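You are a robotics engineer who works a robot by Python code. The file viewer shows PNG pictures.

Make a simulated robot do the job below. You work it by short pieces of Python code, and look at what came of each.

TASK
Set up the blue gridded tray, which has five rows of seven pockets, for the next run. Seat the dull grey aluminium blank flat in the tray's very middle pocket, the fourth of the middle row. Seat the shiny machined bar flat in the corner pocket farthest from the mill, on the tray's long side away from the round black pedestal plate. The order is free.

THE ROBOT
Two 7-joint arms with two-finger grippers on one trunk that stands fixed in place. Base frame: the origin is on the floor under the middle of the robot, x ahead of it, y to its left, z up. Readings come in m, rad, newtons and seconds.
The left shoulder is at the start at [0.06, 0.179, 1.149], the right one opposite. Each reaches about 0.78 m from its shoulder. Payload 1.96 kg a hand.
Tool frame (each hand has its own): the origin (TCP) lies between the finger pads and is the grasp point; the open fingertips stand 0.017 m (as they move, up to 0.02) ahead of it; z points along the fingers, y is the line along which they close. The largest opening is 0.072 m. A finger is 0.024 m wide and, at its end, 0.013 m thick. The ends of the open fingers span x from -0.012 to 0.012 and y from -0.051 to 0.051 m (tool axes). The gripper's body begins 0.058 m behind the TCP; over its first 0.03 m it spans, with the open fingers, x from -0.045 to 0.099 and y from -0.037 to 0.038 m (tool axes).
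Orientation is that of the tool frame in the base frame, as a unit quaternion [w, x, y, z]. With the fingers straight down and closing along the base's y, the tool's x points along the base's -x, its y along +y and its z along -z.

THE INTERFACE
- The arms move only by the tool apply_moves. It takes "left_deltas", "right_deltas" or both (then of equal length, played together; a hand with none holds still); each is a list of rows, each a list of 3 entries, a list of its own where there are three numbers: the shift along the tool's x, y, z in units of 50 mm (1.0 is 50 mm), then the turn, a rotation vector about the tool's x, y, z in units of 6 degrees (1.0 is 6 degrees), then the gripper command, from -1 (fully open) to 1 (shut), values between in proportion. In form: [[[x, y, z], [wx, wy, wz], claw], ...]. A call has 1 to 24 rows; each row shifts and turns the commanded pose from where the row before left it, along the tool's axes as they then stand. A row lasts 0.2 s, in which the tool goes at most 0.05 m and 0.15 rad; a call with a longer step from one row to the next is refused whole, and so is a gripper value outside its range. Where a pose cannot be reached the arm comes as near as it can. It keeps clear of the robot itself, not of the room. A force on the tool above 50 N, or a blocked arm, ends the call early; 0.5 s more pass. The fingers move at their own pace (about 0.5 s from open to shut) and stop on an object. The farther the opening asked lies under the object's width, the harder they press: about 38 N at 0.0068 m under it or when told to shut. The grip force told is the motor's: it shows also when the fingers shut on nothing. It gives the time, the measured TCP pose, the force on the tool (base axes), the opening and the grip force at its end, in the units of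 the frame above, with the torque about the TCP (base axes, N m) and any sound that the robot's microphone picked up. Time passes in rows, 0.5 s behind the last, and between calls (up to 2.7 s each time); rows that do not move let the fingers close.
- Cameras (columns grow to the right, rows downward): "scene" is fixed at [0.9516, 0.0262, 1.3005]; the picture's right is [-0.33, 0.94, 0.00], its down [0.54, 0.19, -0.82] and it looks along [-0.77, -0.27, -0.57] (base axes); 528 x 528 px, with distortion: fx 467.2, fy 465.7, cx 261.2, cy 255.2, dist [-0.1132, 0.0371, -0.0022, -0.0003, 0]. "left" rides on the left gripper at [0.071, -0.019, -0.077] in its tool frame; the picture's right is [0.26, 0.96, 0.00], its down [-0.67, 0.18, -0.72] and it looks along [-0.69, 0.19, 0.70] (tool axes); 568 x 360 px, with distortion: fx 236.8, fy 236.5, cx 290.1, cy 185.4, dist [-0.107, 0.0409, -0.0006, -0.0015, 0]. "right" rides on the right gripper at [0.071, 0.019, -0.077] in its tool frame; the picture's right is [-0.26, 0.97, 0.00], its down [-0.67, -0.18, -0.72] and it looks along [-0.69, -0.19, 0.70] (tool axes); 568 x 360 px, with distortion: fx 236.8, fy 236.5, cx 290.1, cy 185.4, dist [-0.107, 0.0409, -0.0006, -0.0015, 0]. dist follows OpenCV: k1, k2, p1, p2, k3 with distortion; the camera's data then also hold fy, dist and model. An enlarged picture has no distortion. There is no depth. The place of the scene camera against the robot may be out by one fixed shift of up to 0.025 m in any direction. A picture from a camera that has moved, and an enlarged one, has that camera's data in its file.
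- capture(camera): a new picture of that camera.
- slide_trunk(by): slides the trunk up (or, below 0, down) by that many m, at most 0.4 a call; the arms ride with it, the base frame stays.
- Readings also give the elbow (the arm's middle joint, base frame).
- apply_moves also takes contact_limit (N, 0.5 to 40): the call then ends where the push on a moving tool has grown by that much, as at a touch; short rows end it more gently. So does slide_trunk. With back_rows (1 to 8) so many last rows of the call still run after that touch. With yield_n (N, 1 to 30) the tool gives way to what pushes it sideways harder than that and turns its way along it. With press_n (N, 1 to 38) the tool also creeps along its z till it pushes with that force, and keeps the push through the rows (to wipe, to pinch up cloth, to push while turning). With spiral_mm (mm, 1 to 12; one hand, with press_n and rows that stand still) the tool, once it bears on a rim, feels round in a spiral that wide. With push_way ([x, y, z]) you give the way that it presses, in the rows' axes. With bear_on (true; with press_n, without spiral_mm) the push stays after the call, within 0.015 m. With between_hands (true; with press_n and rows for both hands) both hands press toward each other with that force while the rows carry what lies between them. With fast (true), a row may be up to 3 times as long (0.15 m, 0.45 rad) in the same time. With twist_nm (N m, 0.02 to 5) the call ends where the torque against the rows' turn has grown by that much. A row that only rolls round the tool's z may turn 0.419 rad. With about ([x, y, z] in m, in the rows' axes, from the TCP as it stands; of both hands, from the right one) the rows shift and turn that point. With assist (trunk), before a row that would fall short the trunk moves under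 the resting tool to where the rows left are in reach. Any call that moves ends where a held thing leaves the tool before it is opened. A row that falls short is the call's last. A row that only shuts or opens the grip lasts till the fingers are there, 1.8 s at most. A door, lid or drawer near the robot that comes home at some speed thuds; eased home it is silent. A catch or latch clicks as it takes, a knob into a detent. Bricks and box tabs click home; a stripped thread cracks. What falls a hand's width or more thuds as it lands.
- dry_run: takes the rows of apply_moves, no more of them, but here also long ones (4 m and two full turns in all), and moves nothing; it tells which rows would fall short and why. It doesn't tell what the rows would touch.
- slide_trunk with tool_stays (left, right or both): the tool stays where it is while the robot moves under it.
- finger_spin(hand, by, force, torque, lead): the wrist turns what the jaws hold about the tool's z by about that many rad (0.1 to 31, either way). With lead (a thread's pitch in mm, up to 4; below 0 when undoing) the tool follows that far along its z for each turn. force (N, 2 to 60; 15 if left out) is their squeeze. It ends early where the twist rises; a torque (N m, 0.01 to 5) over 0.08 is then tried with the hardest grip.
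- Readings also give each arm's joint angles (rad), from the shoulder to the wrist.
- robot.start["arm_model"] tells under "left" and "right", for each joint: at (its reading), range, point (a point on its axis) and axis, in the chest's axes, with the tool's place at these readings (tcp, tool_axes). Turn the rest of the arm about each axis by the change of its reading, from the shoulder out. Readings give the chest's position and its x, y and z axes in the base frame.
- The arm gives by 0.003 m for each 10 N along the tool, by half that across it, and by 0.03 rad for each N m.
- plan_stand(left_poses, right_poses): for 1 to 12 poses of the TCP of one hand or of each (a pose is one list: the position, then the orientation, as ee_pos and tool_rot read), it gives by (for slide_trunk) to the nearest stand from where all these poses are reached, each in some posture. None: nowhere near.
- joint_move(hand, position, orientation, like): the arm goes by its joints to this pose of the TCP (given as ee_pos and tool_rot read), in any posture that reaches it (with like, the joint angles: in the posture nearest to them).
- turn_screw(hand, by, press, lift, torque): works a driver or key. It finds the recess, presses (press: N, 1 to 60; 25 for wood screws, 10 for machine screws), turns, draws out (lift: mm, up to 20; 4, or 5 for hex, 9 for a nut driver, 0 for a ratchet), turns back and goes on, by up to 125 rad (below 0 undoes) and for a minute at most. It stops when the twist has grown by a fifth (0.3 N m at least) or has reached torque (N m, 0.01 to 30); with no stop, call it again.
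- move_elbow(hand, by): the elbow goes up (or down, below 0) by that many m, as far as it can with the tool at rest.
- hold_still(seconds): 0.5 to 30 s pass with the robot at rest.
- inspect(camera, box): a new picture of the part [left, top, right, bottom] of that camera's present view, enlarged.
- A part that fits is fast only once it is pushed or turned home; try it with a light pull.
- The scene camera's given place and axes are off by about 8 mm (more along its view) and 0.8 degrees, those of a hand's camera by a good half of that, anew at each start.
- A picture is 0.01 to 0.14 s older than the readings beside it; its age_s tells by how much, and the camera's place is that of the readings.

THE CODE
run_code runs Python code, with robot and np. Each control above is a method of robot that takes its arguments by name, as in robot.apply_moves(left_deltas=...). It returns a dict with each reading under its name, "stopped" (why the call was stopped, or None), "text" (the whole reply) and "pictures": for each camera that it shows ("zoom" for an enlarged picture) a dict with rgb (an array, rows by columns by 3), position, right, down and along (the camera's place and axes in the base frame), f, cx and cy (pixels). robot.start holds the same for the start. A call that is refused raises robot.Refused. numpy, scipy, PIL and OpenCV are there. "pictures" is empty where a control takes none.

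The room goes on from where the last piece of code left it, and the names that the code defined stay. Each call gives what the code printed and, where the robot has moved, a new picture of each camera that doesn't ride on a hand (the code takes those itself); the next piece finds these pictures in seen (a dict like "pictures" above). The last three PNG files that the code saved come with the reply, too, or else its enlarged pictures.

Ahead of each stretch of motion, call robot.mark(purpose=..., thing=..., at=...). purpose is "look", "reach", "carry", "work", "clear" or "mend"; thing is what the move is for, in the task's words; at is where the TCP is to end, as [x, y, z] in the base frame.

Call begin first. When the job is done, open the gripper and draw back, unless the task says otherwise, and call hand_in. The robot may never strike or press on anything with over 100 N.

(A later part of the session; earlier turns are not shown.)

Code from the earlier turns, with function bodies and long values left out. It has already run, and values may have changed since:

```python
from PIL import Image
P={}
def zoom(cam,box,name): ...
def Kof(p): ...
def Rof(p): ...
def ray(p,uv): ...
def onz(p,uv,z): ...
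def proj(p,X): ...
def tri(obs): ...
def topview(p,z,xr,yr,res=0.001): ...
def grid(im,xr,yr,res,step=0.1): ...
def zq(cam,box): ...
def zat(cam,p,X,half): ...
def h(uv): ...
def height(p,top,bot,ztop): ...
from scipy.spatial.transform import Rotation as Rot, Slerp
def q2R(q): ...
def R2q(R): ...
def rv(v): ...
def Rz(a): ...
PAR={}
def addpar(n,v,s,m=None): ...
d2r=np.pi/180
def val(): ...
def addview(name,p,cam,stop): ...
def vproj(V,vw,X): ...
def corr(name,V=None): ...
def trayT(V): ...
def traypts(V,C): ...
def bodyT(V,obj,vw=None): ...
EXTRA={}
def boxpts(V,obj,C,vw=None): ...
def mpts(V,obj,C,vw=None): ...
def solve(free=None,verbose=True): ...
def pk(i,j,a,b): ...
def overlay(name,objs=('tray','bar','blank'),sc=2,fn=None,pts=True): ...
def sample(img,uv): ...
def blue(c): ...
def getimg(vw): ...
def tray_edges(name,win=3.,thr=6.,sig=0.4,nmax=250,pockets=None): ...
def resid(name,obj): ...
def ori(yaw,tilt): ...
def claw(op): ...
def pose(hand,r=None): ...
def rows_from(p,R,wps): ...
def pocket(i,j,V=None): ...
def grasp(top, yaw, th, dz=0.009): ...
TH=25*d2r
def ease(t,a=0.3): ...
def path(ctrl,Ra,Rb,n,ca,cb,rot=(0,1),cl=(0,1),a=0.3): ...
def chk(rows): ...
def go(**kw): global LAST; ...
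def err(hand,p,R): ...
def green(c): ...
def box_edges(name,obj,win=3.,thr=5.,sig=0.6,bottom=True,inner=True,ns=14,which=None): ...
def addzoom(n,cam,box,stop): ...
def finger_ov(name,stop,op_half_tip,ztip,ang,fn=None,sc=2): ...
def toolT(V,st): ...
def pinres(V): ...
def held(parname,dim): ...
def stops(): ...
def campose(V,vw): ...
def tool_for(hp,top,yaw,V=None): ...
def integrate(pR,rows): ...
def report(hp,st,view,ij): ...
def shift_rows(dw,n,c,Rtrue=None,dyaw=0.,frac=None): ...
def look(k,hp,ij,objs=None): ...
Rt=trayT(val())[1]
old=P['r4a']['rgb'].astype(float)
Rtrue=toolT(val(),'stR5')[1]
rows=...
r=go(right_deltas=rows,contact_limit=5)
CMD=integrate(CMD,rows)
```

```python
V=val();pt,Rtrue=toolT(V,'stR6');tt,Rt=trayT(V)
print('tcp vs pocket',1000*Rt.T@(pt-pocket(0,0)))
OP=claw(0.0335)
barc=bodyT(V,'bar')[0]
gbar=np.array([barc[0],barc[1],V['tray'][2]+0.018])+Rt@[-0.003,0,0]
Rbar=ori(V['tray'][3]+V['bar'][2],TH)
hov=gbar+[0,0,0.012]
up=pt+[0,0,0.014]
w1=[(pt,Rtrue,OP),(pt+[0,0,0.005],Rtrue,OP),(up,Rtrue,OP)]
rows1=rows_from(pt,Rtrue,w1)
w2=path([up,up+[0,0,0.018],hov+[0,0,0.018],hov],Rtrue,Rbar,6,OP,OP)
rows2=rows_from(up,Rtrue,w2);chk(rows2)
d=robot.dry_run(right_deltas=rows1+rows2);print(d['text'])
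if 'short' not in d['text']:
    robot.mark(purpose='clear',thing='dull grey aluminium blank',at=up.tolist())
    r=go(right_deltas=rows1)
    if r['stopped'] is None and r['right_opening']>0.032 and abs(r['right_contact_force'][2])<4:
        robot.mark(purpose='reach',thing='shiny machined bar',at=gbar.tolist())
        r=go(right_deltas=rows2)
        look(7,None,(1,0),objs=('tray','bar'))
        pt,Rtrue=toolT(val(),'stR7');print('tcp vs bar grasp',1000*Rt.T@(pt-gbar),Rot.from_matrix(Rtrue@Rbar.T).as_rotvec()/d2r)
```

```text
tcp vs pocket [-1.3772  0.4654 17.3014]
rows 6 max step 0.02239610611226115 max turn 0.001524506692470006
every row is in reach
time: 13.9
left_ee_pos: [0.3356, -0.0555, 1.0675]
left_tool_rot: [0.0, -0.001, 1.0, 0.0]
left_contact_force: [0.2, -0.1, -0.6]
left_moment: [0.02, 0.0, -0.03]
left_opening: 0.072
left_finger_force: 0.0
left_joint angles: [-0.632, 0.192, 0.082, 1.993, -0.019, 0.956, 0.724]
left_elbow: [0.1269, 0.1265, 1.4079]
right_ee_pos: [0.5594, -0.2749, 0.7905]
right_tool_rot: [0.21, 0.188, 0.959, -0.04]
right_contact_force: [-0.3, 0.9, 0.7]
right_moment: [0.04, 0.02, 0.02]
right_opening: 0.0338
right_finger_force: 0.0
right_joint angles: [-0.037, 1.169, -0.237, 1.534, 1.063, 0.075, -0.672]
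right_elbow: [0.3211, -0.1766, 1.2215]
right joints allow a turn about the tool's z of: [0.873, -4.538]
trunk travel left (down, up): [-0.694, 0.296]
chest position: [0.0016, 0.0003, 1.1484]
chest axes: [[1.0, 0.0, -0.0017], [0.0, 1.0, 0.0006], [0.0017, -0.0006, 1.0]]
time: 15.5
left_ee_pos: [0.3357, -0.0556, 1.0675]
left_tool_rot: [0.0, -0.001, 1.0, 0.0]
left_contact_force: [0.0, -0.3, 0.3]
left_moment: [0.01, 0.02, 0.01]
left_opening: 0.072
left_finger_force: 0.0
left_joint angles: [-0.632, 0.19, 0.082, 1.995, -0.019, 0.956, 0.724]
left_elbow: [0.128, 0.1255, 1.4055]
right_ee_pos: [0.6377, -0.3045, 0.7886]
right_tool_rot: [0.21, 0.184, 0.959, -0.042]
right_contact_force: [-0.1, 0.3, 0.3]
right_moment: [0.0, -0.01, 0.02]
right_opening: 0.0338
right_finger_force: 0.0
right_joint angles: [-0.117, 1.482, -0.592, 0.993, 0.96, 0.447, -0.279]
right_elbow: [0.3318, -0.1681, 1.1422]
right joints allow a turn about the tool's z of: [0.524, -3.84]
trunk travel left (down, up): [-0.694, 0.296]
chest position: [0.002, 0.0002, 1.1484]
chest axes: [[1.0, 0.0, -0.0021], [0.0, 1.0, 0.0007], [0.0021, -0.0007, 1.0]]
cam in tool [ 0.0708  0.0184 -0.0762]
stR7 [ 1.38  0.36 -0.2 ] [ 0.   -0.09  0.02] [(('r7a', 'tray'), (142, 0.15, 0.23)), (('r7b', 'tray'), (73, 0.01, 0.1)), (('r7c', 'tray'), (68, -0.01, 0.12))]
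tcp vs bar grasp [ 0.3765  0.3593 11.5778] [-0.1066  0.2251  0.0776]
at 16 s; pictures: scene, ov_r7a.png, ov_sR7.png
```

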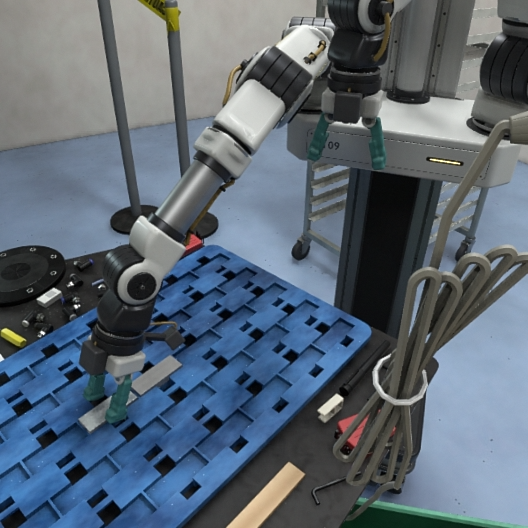

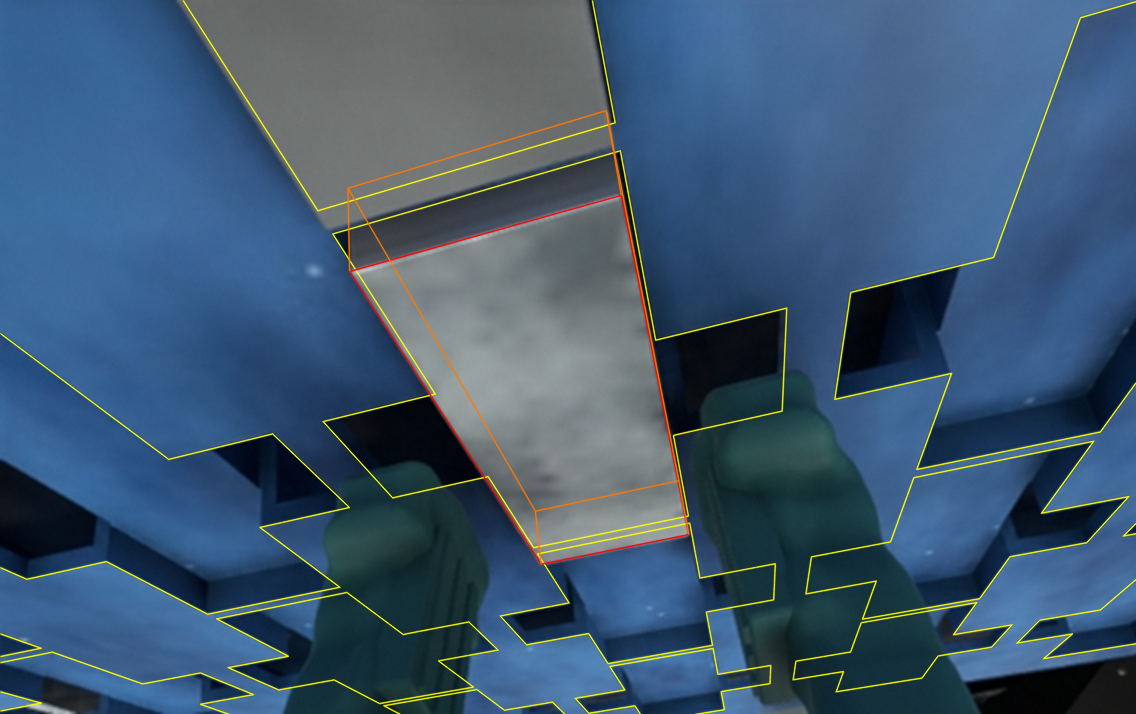

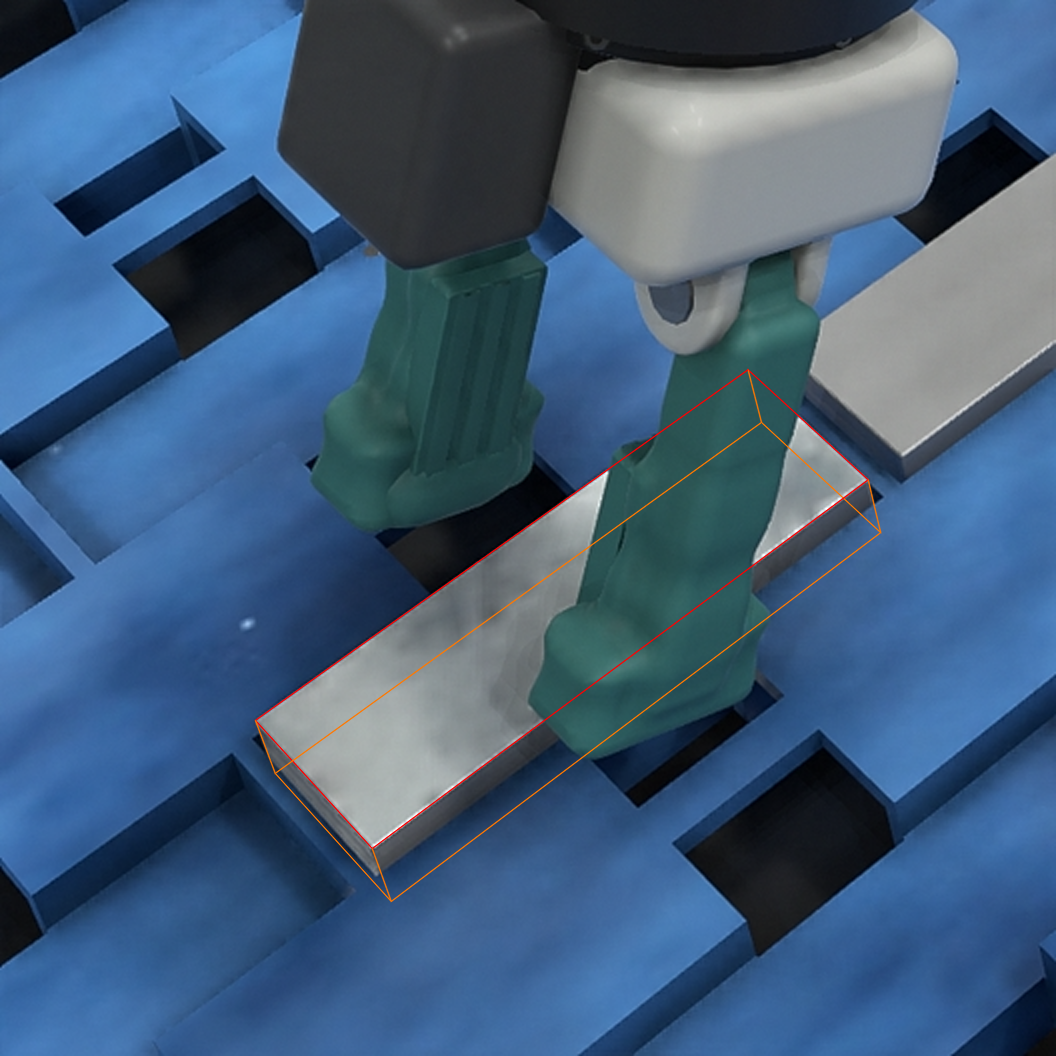

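```python
dw=gbar+Rt@[0,-0.0002,0]-pt
rows=shift_rows(dw,3,OP,Rtrue=Rtrue,frac=[[.8,.8,.35],[1,1,.78],[1,1,1]])
rows+=[[[0,0,0],[0,0,0],OP],[[0,0,0],[0,0,0],1.0]]
robot.mark(purpose='reach',thing='shiny machined bar',at=gbar.tolist())
r=go(right_deltas=rows,contact_limit=6)
V=val();c=Rbar.T@(barc-gbar);c[1]=0
addpar('h2',np.r_[c,0,0,0],np.array([.003,.001,.003,.03,.03,.03]));EXTRA['h2']=held('h2','bardim')
_be=box_edges
def box_edges(name,obj,win=3.,**kw):
    if obj=='h2' and NOBOT: kw['bottom']=False
    return _be(name,obj,win=win,**kw)
NOBOT=True
look(8,'h2',(1,0));print(PAR['h2'][0])
```

```text
time: 17.2
left_ee_pos: [0.3358, -0.0557, 1.0674]
left_tool_rot: [0.0, -0.001, 1.0, 0.0]
left_contact_force: [-0.2, 0.7, 0.5]
left_mean force: [-0.32, -0.02, 0.09]
left_moment: [0.01, 0.03, -0.01]
left_opening: 0.072
left_finger_force: 0.1
left_joint angles: [-0.632, 0.192, 0.082, 1.995, -0.019, 0.956, 0.724]
left_elbow: [0.128, 0.1255, 1.4055]
right_ee_pos: [0.6369, -0.3062, 0.777]
right_tool_rot: [0.21, 0.184, 0.959, -0.042]
right_contact_force: [-0.4, -0.6, 0.2]
right_mean force: [-0.06, -0.1, -0.04]
right_moment: [-0.01, 0.01, 0.01]
right_opening: 0.03
right_finger_force: 37.8
right_joint angles: [-0.106, 1.515, -0.585, 0.963, 0.96, 0.438, -0.274]
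right_elbow: [0.3311, -0.1706, 1.1366]
right joints allow a turn about the tool's z of: [0.698, -3.84]
trunk travel left (down, up): [-0.694, 0.296]
chest position: [0.002, 0.0001, 1.1484]
chest axes: [[1.0, 0.0, -0.0021], [0.0, 1.0, 0.0008], [0.0021, -0.0008, 1.0]]
cam in tool [ 0.071   0.0198 -0.0775]
stR8 [ 1.58  1.1  -0.92] [-0.03 -0.12  0.02] [(('r8a', 'tray'), (105, 0.16, 0.26)), (('r8b', 'tray'), (60, 0.02, 0.08)), (('r8c', 'tray'), (45, -0.01, 0.1)), (('r8a', 'h2'), (44, -0.02, 0.2)), (('sR8', 'h2'), (34, 0.08, 0.21))]
part vs pocket: du,dv mm [ 0.19 -0.35] bottom over tray top -7.56 yaw,pitch,roll [ 0.22 -0.25  0.31]
[ 0.003   0.0001  0.014  -0.0077 -0.0068  0.0026]
at 17 s; pictures: scene, ov_r8a.png, ov_sR8.png
```

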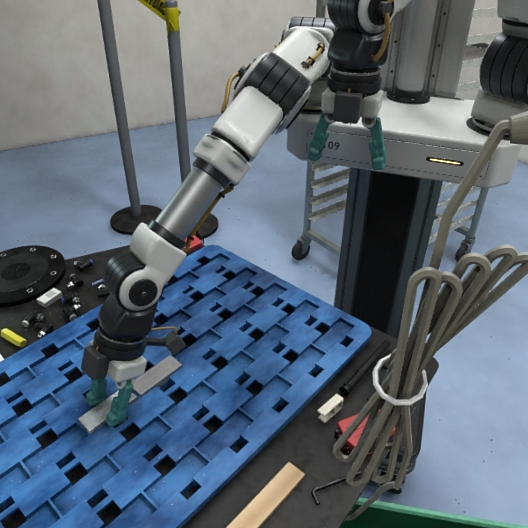

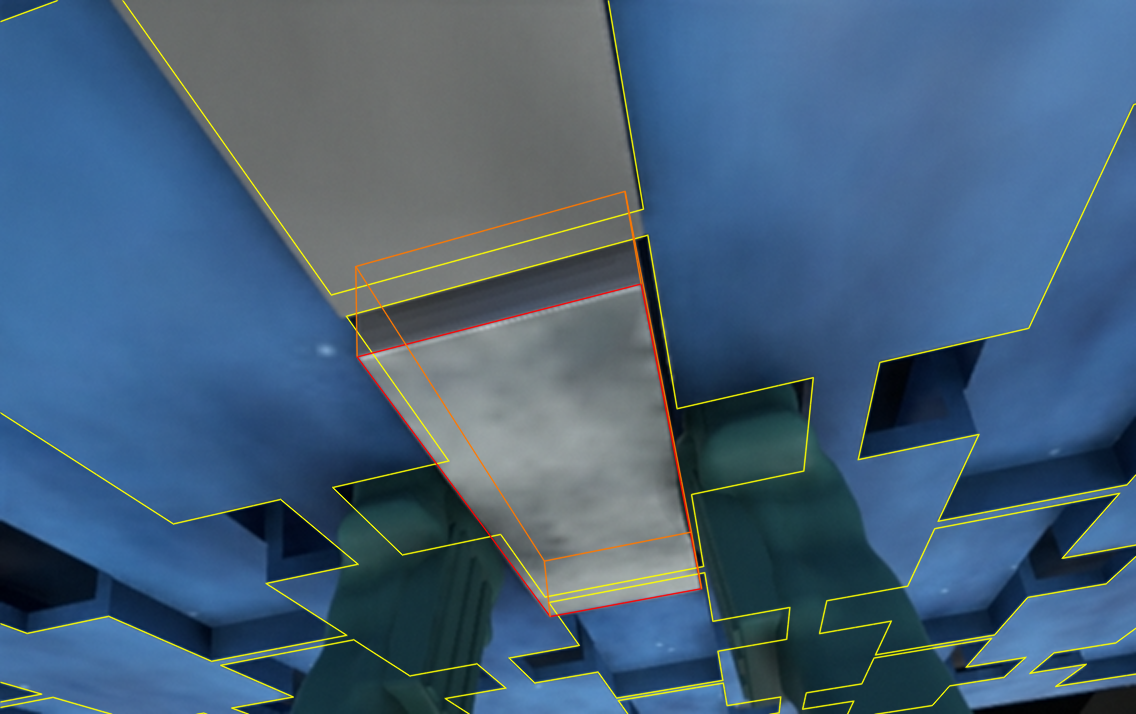

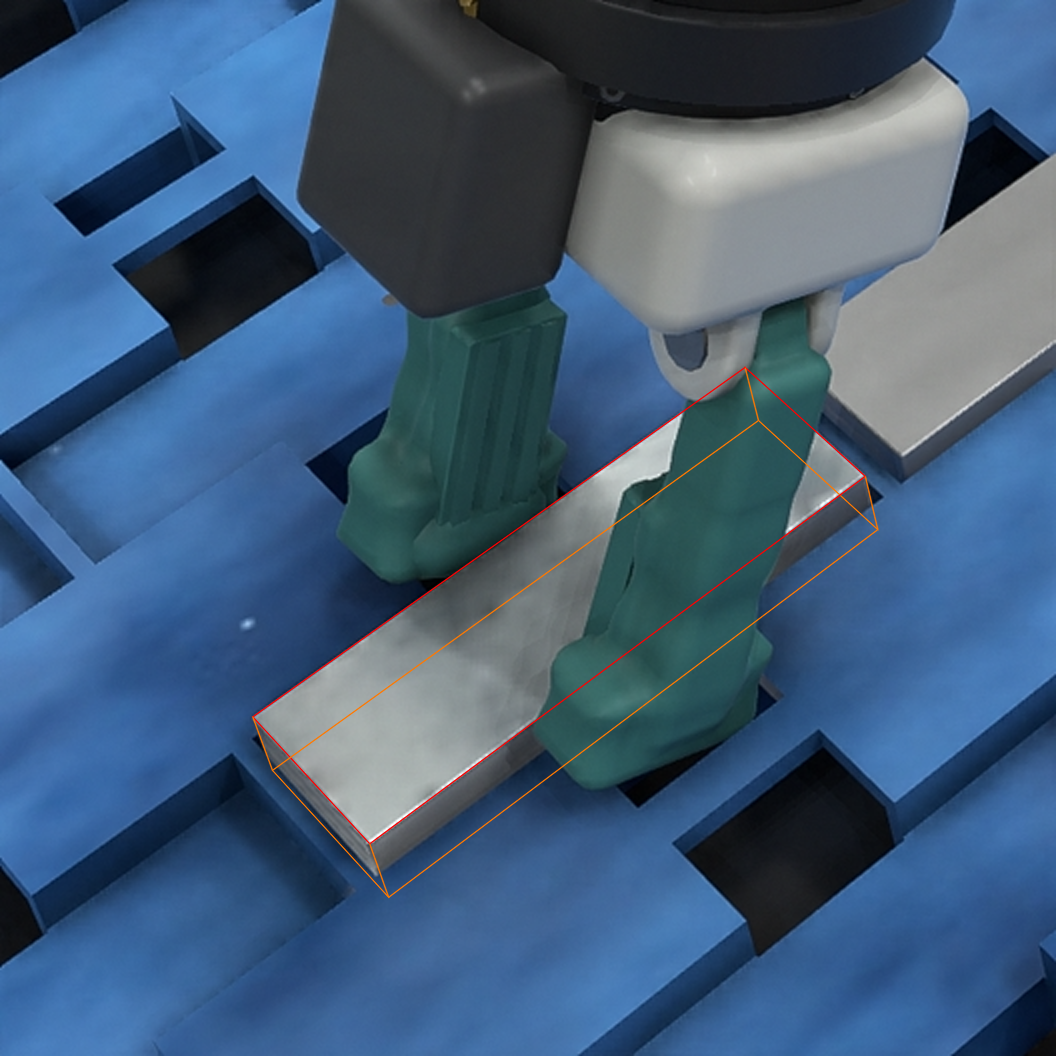

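```python
V=val();pt,Rtrue=toolT(V,'stR8');ty=V['tray'][3]
tp,tR=tool_for('h2',pocket(-3,2)+[0,0,0.0121+0.006],ty)
z=np.array([0,0,1.])
w=[(pt+0.003*z,Rtrue,1),(pt+0.010*z,Rtrue,1),(pt+0.021*z,Rtrue,1)]
p1=pt+0.021*z
ctrl=np.array([p1,p1+0.06*z,tp+0.085*z,tp]);s=np.linspace(0,1,600)[:,None]
B=(1-s)**3*ctrl[0]+3*s*(1-s)**2*ctrl[1]+3*s*s*(1-s)*ctrl[2]+s**3*ctrl[3]
L=np.r_[0,np.cumsum(np.linalg.norm(np.diff(B,axis=0),axis=1))]
st=np.array([16,24,32,37,39,39,39,39,37,32,26,19,12,7,3.]);e=np.cumsum(st)/st.sum()
wv=Rot.from_matrix(Rtrue.T@tR).as_rotvec()
w+=[(np.array([np.interp(k*L[-1],L,B[:,i]) for i in range(3)]),Rtrue@rv(wv*k),1) for k in e]
print(np.array([x[0] for x in w]))
rows=rows_from(pt,Rtrue,w);chk(rows)
pl,Rl=pose('left');lt=np.array([0.29,0.20,pl[2]])
wl=path([pl,lt],Rl,Rl,11,-1,-1);wl+=[wl[-1]]*(len(w)-len(wl))
lrows=rows_from(pl,Rl,wl);chk(lrows)
d=robot.dry_run(right_deltas=rows,left_deltas=lrows);print(d['text'])
d2=robot.dry_run(right_deltas=rows+shift_rows([0,0,-0.015],1,1.0,Rtrue=tR)+shift_rows([0,0,0.12],1,1.0,Rtrue=tR),left_deltas=lrows+[lrows[-1]]*2);print(d2['text'])
```

```text
[[ 0.6356 -0.3045  0.7802]
 [ 0.6356 -0.3045  0.7872]
 [ 0.6356 -0.3045  0.7982]
 [ 0.6304 -0.2992  0.8123]
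 [ 0.6156 -0.2841  0.8247]
 [ 0.5936 -0.2617  0.8346]
 [ 0.5675 -0.235   0.8418]
 [ 0.5396 -0.2066  0.8464]
 [ 0.5115 -0.178   0.8486]
 [ 0.4834 -0.1494  0.8486]
 [ 0.4554 -0.1208  0.8462]
 [ 0.429  -0.0939  0.841 ]
 [ 0.4067 -0.0711  0.8332]
 [ 0.3894 -0.0535  0.8229]
 [ 0.3786 -0.0425  0.8111]
 [ 0.374  -0.0378  0.8008]
 [ 0.3728 -0.0365  0.7938]
 [ 0.3727 -0.0364  0.7907]]
rows 18 max step 0.04009759243508475 max turn 0.000774973709750279
rows 18 max step 0.033736282920509106 max turn 0.0
every row is in reach
every row is in reach
at 17 s; pictures: scene
```

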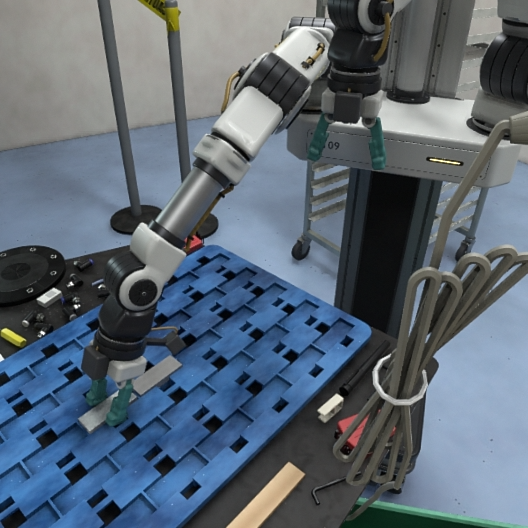

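```python
robot.mark(purpose='carry',thing='shiny machined bar',at=(tp-[0,0,0.014]).tolist())
r=go(right_deltas=rows,left_deltas=lrows);err('right',tp,tR)
NOBOT=False
look(9,'h2',(-3,2));print(PAR['h2'][0])
```

```text
time: 22.1
left_ee_pos: [0.2901, 0.1999, 1.0662]
left_tool_rot: [0.0, -0.001, 1.0, 0.0]
left_contact_force: [0.6, 0.4, 0.1]
left_moment: [0.01, -0.02, 0.03]
left_opening: 0.072
left_finger_force: 0.1
left_joint angles: [-0.248, -0.29, -0.309, 2.499, -0.108, 0.923, 0.017]
left_elbow: [0.0199, 0.1994, 1.4165]
right_ee_pos: [0.377, -0.0371, 0.7897]
right_tool_rot: [0.209, 0.183, 0.96, -0.042]
right_contact_force: [0.6, 0.3, -1.2]
right_moment: [0.0, 0.01, 0.03]
right_opening: 0.03
right_finger_force: 37.9
right_joint angles: [-0.642, 0.977, -0.026, 2.108, 1.105, -0.386, -0.106]
right_elbow: [0.2575, -0.0324, 1.2716]
left joints allow a turn about the tool's z of: [2.967, -3.142]
right joints allow a turn about the tool's z of: [4.363, -5.411]
trunk travel left (down, up): [-0.694, 0.296]
chest position: [0.0016, 0.0011, 1.1481]
chest axes: [[1.0, 0.0, -0.0011], [0.0, 1.0, -0.0007], [0.0011, 0.0007, 1.0]]
pose err mm [ 4.35 -0.68 -1.02] deg [ 0.21 -0.08  0.36]
cam in tool [ 0.072   0.0174 -0.0775]
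stR9 [ 3.53 -1.16 -1.18] [ 0.07 -0.25  0.12] [(('r9a', 'tray'), (77, 0.12, 0.26)), (('r9c', 'tray'), (63, -0.06, 0.14)), (('r9a', 'h2'), (75, -0.15, 0.4)), (('sR9', 'h2'), (60, 0.08, 0.44))]
part vs pocket: du,dv mm [ 0.64 -0.13] bottom over tray top 4.54 yaw,pitch,roll [ 0.14 -0.18  0.18]
[ 0.003   0.0001  0.0141 -0.0066 -0.0056  0.0035]
at 22 s; pictures: scene, ov_r9a.png, ov_sR9.png
```

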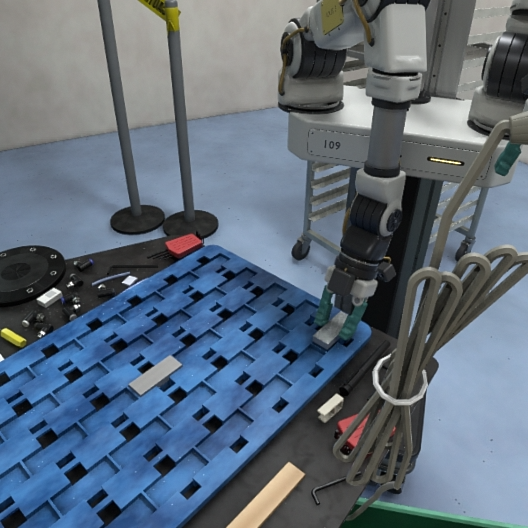

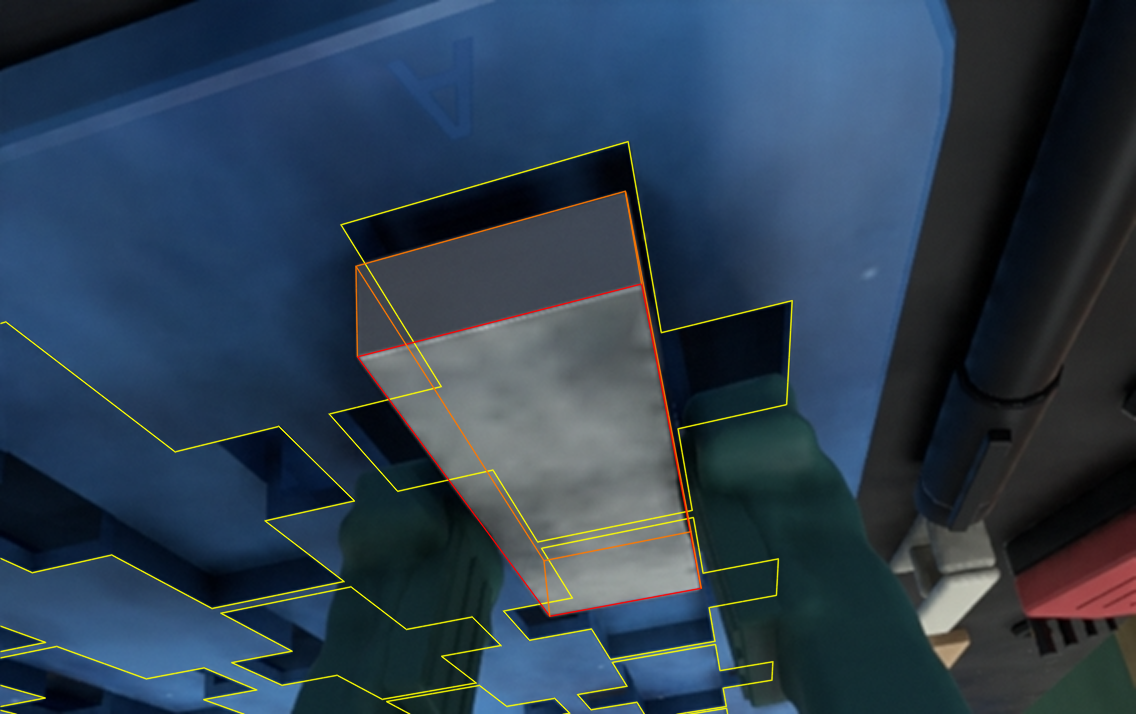

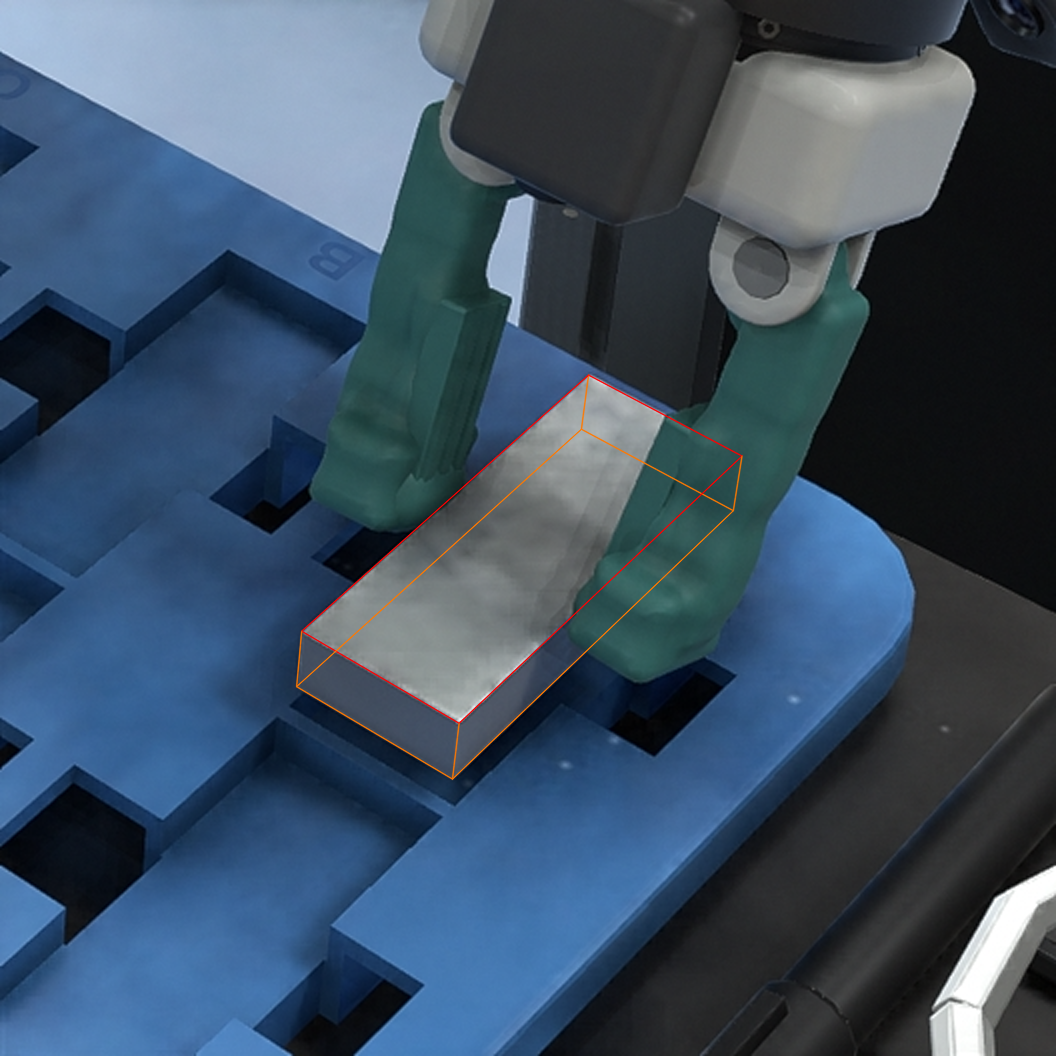

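```python
Rtrue=toolT(val(),'stR9')[1]
rows=shift_rows(Rt@np.array([-0.6,0.1,-3.0])/1000,2,1.0,Rtrue=Rtrue,frac=[[.7,.7,.5],[1,1,1]])
r=go(right_deltas=rows)
look(10,'h2',(-3,2))
```

```text
time: 22.9
left_ee_pos: [0.2902, 0.1999, 1.0662]
left_tool_rot: [0.0, -0.001, 1.0, -0.001]
left_contact_force: [-0.4, -0.3, -0.2]
left_moment: [-0.01, 0.02, -0.04]
left_opening: 0.072
left_finger_force: 0.1
left_joint angles: [-0.248, -0.29, -0.309, 2.499, -0.108, 0.923, 0.017]
left_elbow: [0.0199, 0.1994, 1.4165]
right_ee_pos: [0.3752, -0.0383, 0.7867]
right_tool_rot: [0.209, 0.184, 0.959, -0.043]
right_contact_force: [0.0, 0.2, -0.7]
right_moment: [0.0, -0.01, -0.02]
right_opening: 0.03
right_finger_force: 38.1
right_joint angles: [-0.637, 0.99, -0.021, 2.103, 1.093, -0.393, -0.094]
right_elbow: [0.2565, -0.0336, 1.2696]
right joints allow a turn about the tool's z of: [4.363, -5.236]
trunk travel left (down, up): [-0.694, 0.296]
chest position: [0.0016, 0.0011, 1.1481]
chest axes: [[1.0, 0.0, -0.0011], [0.0, 1.0, -0.0007], [0.0011, 0.0007, 1.0]]
cam in tool [ 0.0708  0.0195 -0.0773]
stR10 [ 2.96 -0.42 -0.68] [-0.11 -0.22  0.04] [(('r10a', 'tray'), (71, 0.13, 0.2)), (('r10c', 'tray'), (52, -0.02, 0.12)), (('r10a', 'h2'), (75, -0.14, 0.36)), (('sR10', 'h2'), (60, -0.06, 0.26))]
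part vs pocket: du,dv mm [ 0.13 -1.16] bottom over tray top 1.31 yaw,pitch,roll [ 0.07 -0.17  0.2 ]
at 23 s; pictures: scene, ov_r10a.png, ov_sR10.png
```

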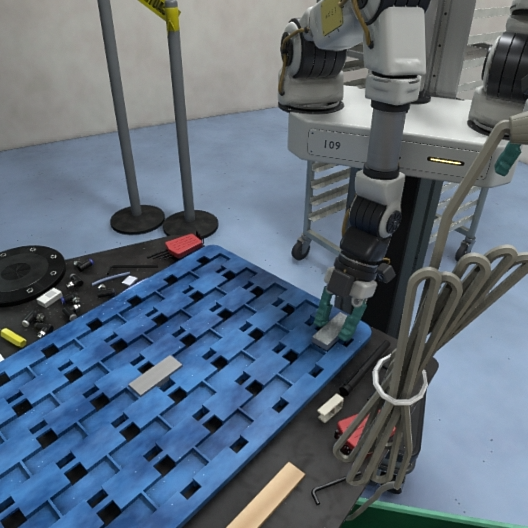

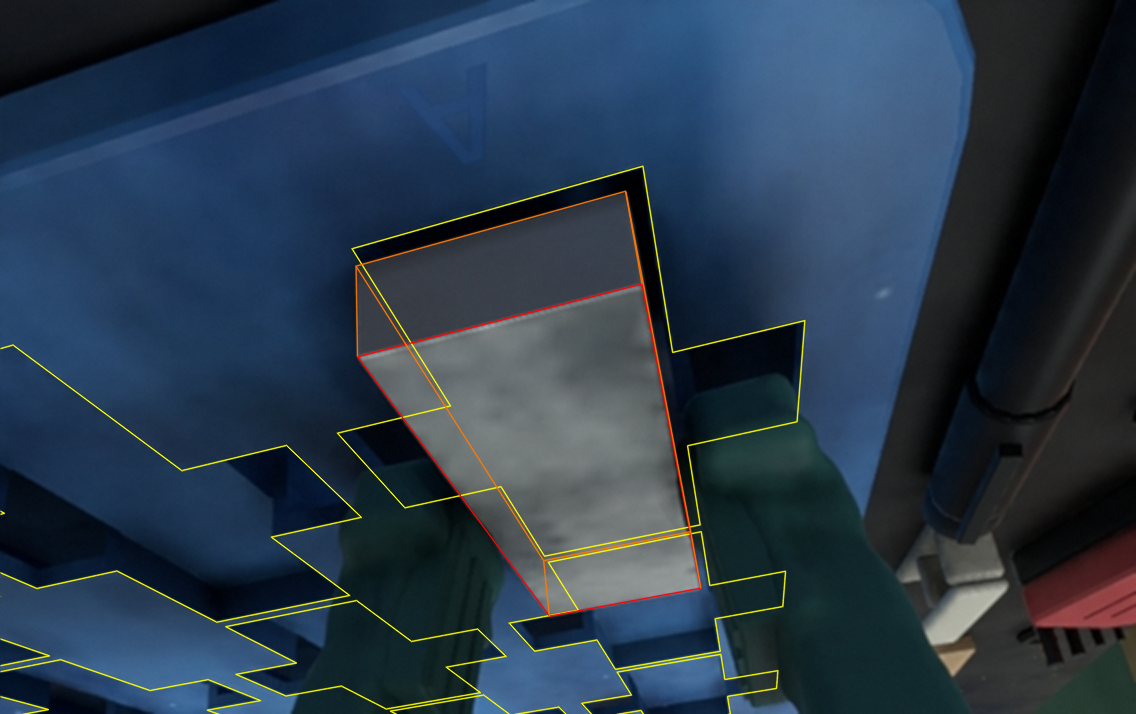

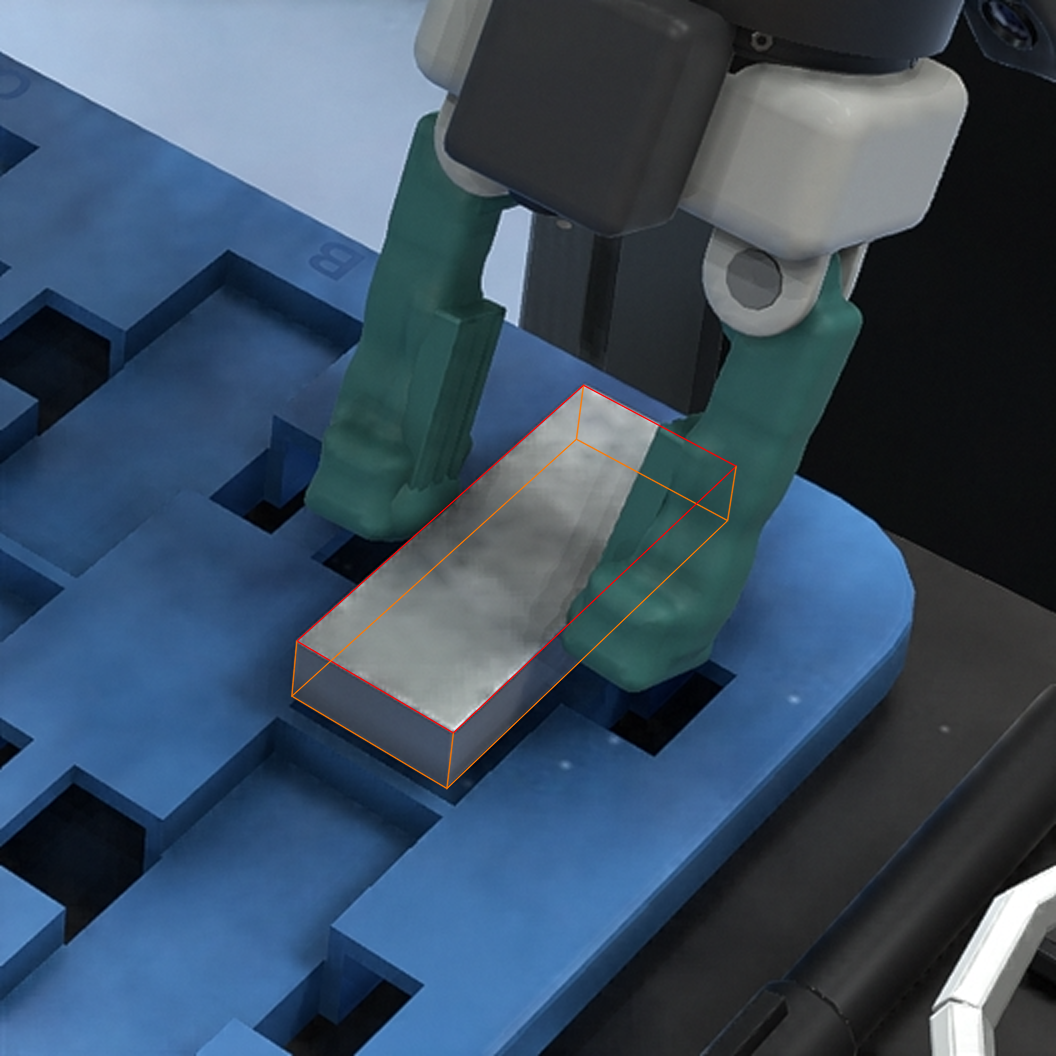

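```python
Rtrue=toolT(val(),'stR10')[1]
rows=shift_rows(Rt@np.array([-0.1,1.1,-9.8])/1000,6,1.0,Rtrue=Rtrue,frac=[[1,1,.03],[1,1,.13],[1,1,.4],[1,1,.68],[1,1,.88],[1,1,1]])
r=go(right_deltas=rows,contact_limit=5)
NOBOT=True
look(11,'h2',(-3,2))
```

```text
time: 24.4
left_ee_pos: [0.2901, 0.1999, 1.0662]
left_tool_rot: [0.0, -0.001, 1.0, -0.001]
left_contact_force: [-1.5, -0.2, -0.7]
left_moment: [0.04, 0.01, 0.0]
left_opening: 0.072
left_finger_force: 0.2
left_joint angles: [-0.248, -0.29, -0.309, 2.499, -0.108, 0.922, 0.017]
left_elbow: [0.0199, 0.1994, 1.4165]
right_ee_pos: [0.3738, -0.0358, 0.7777]
right_tool_rot: [0.209, 0.184, 0.959, -0.043]
right_contact_force: [-0.2, 0.5, 0.5]
right_moment: [-0.02, 0.01, 0.0]
right_opening: 0.03
right_finger_force: 37.3
right_joint angles: [-0.634, 1.023, -0.012, 2.079, 1.079, -0.403, -0.08]
right_elbow: [0.2633, -0.0317, 1.2601]
right joints allow a turn about the tool's z of: [4.363, -5.061]
trunk travel left (down, up): [-0.694, 0.296]
chest position: [0.0015, 0.0011, 1.1481]
chest axes: [[1.0, 0.0, -0.0011], [0.0, 1.0, -0.0007], [0.0011, 0.0007, 1.0]]
cam in tool [ 0.0704  0.0183 -0.0769]
stR11 [ 1.96 -0.78 -0.42] [-0.13 -0.23  0.  ] [(('r11a', 'tray'), (53, 0.12, 0.2)), (('r11c', 'tray'), (32, -0.03, 0.13)), (('r11a', 'h2'), (48, -0.15, 0.26)), (('sR11', 'h2'), (37, -0.08, 0.25))]
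part vs pocket: du,dv mm [-1.09  0.27] bottom over tray top -7.5 yaw,pitch,roll [ 0.09 -0.15  0.19]
at 24 s; pictures: scene, ov_r11a.png, ov_sR11.png
```

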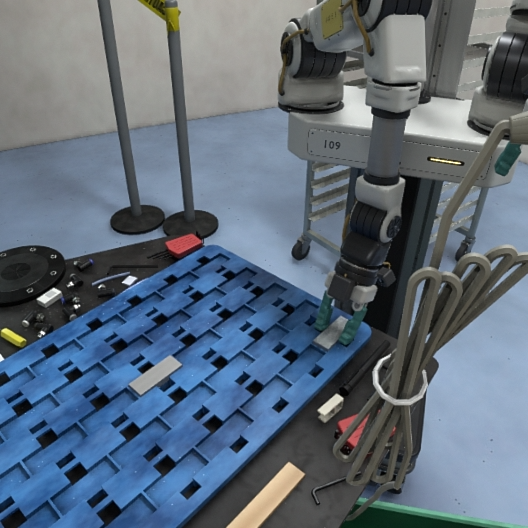

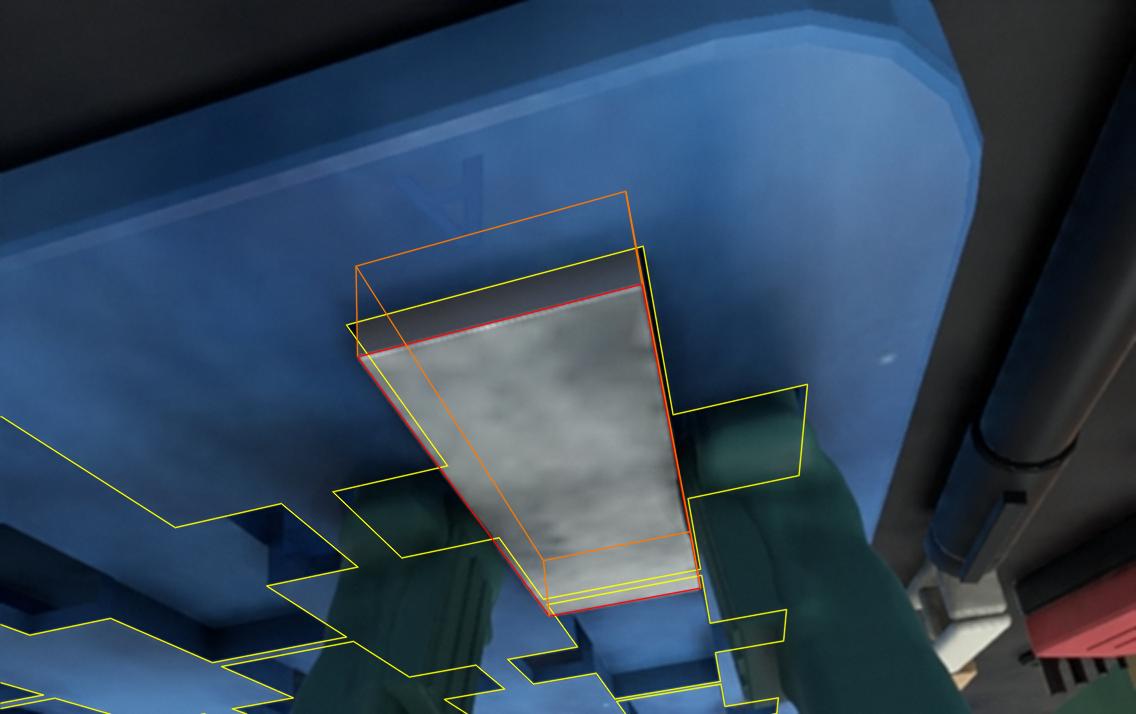

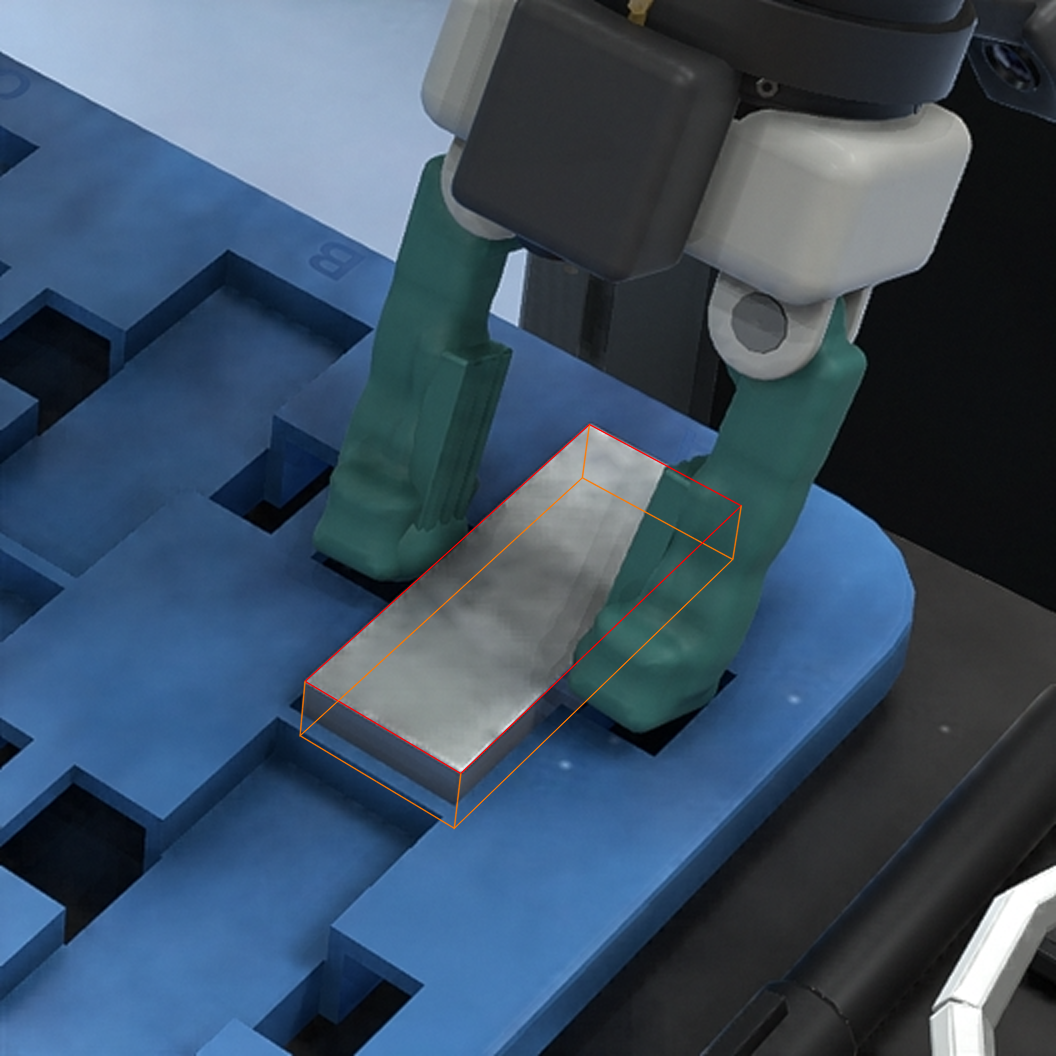

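```python
pt,Rtrue=toolT(val(),'stR11')
w=[(pt,Rtrue,OP),(pt+0.004*z,Rtrue,OP),(pt+0.014*z,Rtrue,OP),(pt+0.032*z,Rtrue,OP)]
for dx,dy,dz,c in [(-0.002,-0.004,0.06,-0.3),(-0.006,-0.014,0.094,-0.7),(-0.012,-0.028,0.126,-1),(-0.017,-0.04,0.15,-1),(-0.02,-0.047,0.164,-1),(-0.021,-0.05,0.168,-1)]:
    w.append((pt+[dx,dy,dz],Rtrue,c))
rows=rows_from(pt,Rtrue,w);chk(rows)
d=robot.dry_run(right_deltas=rows);print(d['text'])
if 'short' not in d['text']:
    robot.mark(purpose='clear',thing='shiny machined bar',at=w[-1][0].tolist())
    r=go(right_deltas=rows)
    for n,ij in [('fC4',(0,0)),('fA1',(-3,2))]:
        P[n]=zat('scene',corr('scene0'),pocket(*ij),45);addview(n,P[n],'scene',None)
        Image.fromarray(P[n]['rgb']).resize((1056,1056),Image.BICUBIC).save(n+'.png')
    P['fin']=robot.capture(camera='scene')['pictures']['scene']
    Image.fromarray(np.hstack([P['scene0']['rgb'],P['fin']['rgb']])).resize((1584,792),Image.LANCZOS).save('cmp.png')
```

```text
rows 10 max step 0.03566510900025394 max turn 0.0
every row is in reach
time: 27.4
left_ee_pos: [0.2887, 0.2, 1.0664]
left_tool_rot: [0.0, -0.001, 1.0, 0.0]
left_contact_force: [-0.2, -0.3, -0.1]
left_moment: [0.04, -0.01, 0.02]
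left_opening: 0.072
left_finger_force: 0.1
left_joint angles: [-0.246, -0.293, -0.309, 2.501, -0.11, 0.925, 0.016]
left_elbow: [0.0199, 0.1994, 1.4165]
right_ee_pos: [0.3527, -0.0883, 0.9441]
right_tool_rot: [0.208, 0.186, 0.959, -0.042]
right_contact_force: [-0.4, 0.1, 0.4]
right_moment: [0.02, 0.03, 0.04]
right_opening: 0.0712
right_finger_force: 0.0
right_joint angles: [-0.642, 0.288, -0.141, 2.503, 1.824, -0.302, -0.983]
right_elbow: [0.1529, -0.1172, 1.3972]
right joints allow a turn about the tool's z of: [4.887, -2.094]
trunk travel left (down, up): [-0.694, 0.296]
chest position: [0.0012, 0.0007, 1.1483]
chest axes: [[1.0, 0.0, -0.0006], [0.0, 1.0, -0.0003], [0.0006, 0.0003, 1.0]]
at 27 s; pictures: scene, fC4.png, fA1.png, cmp.png
```

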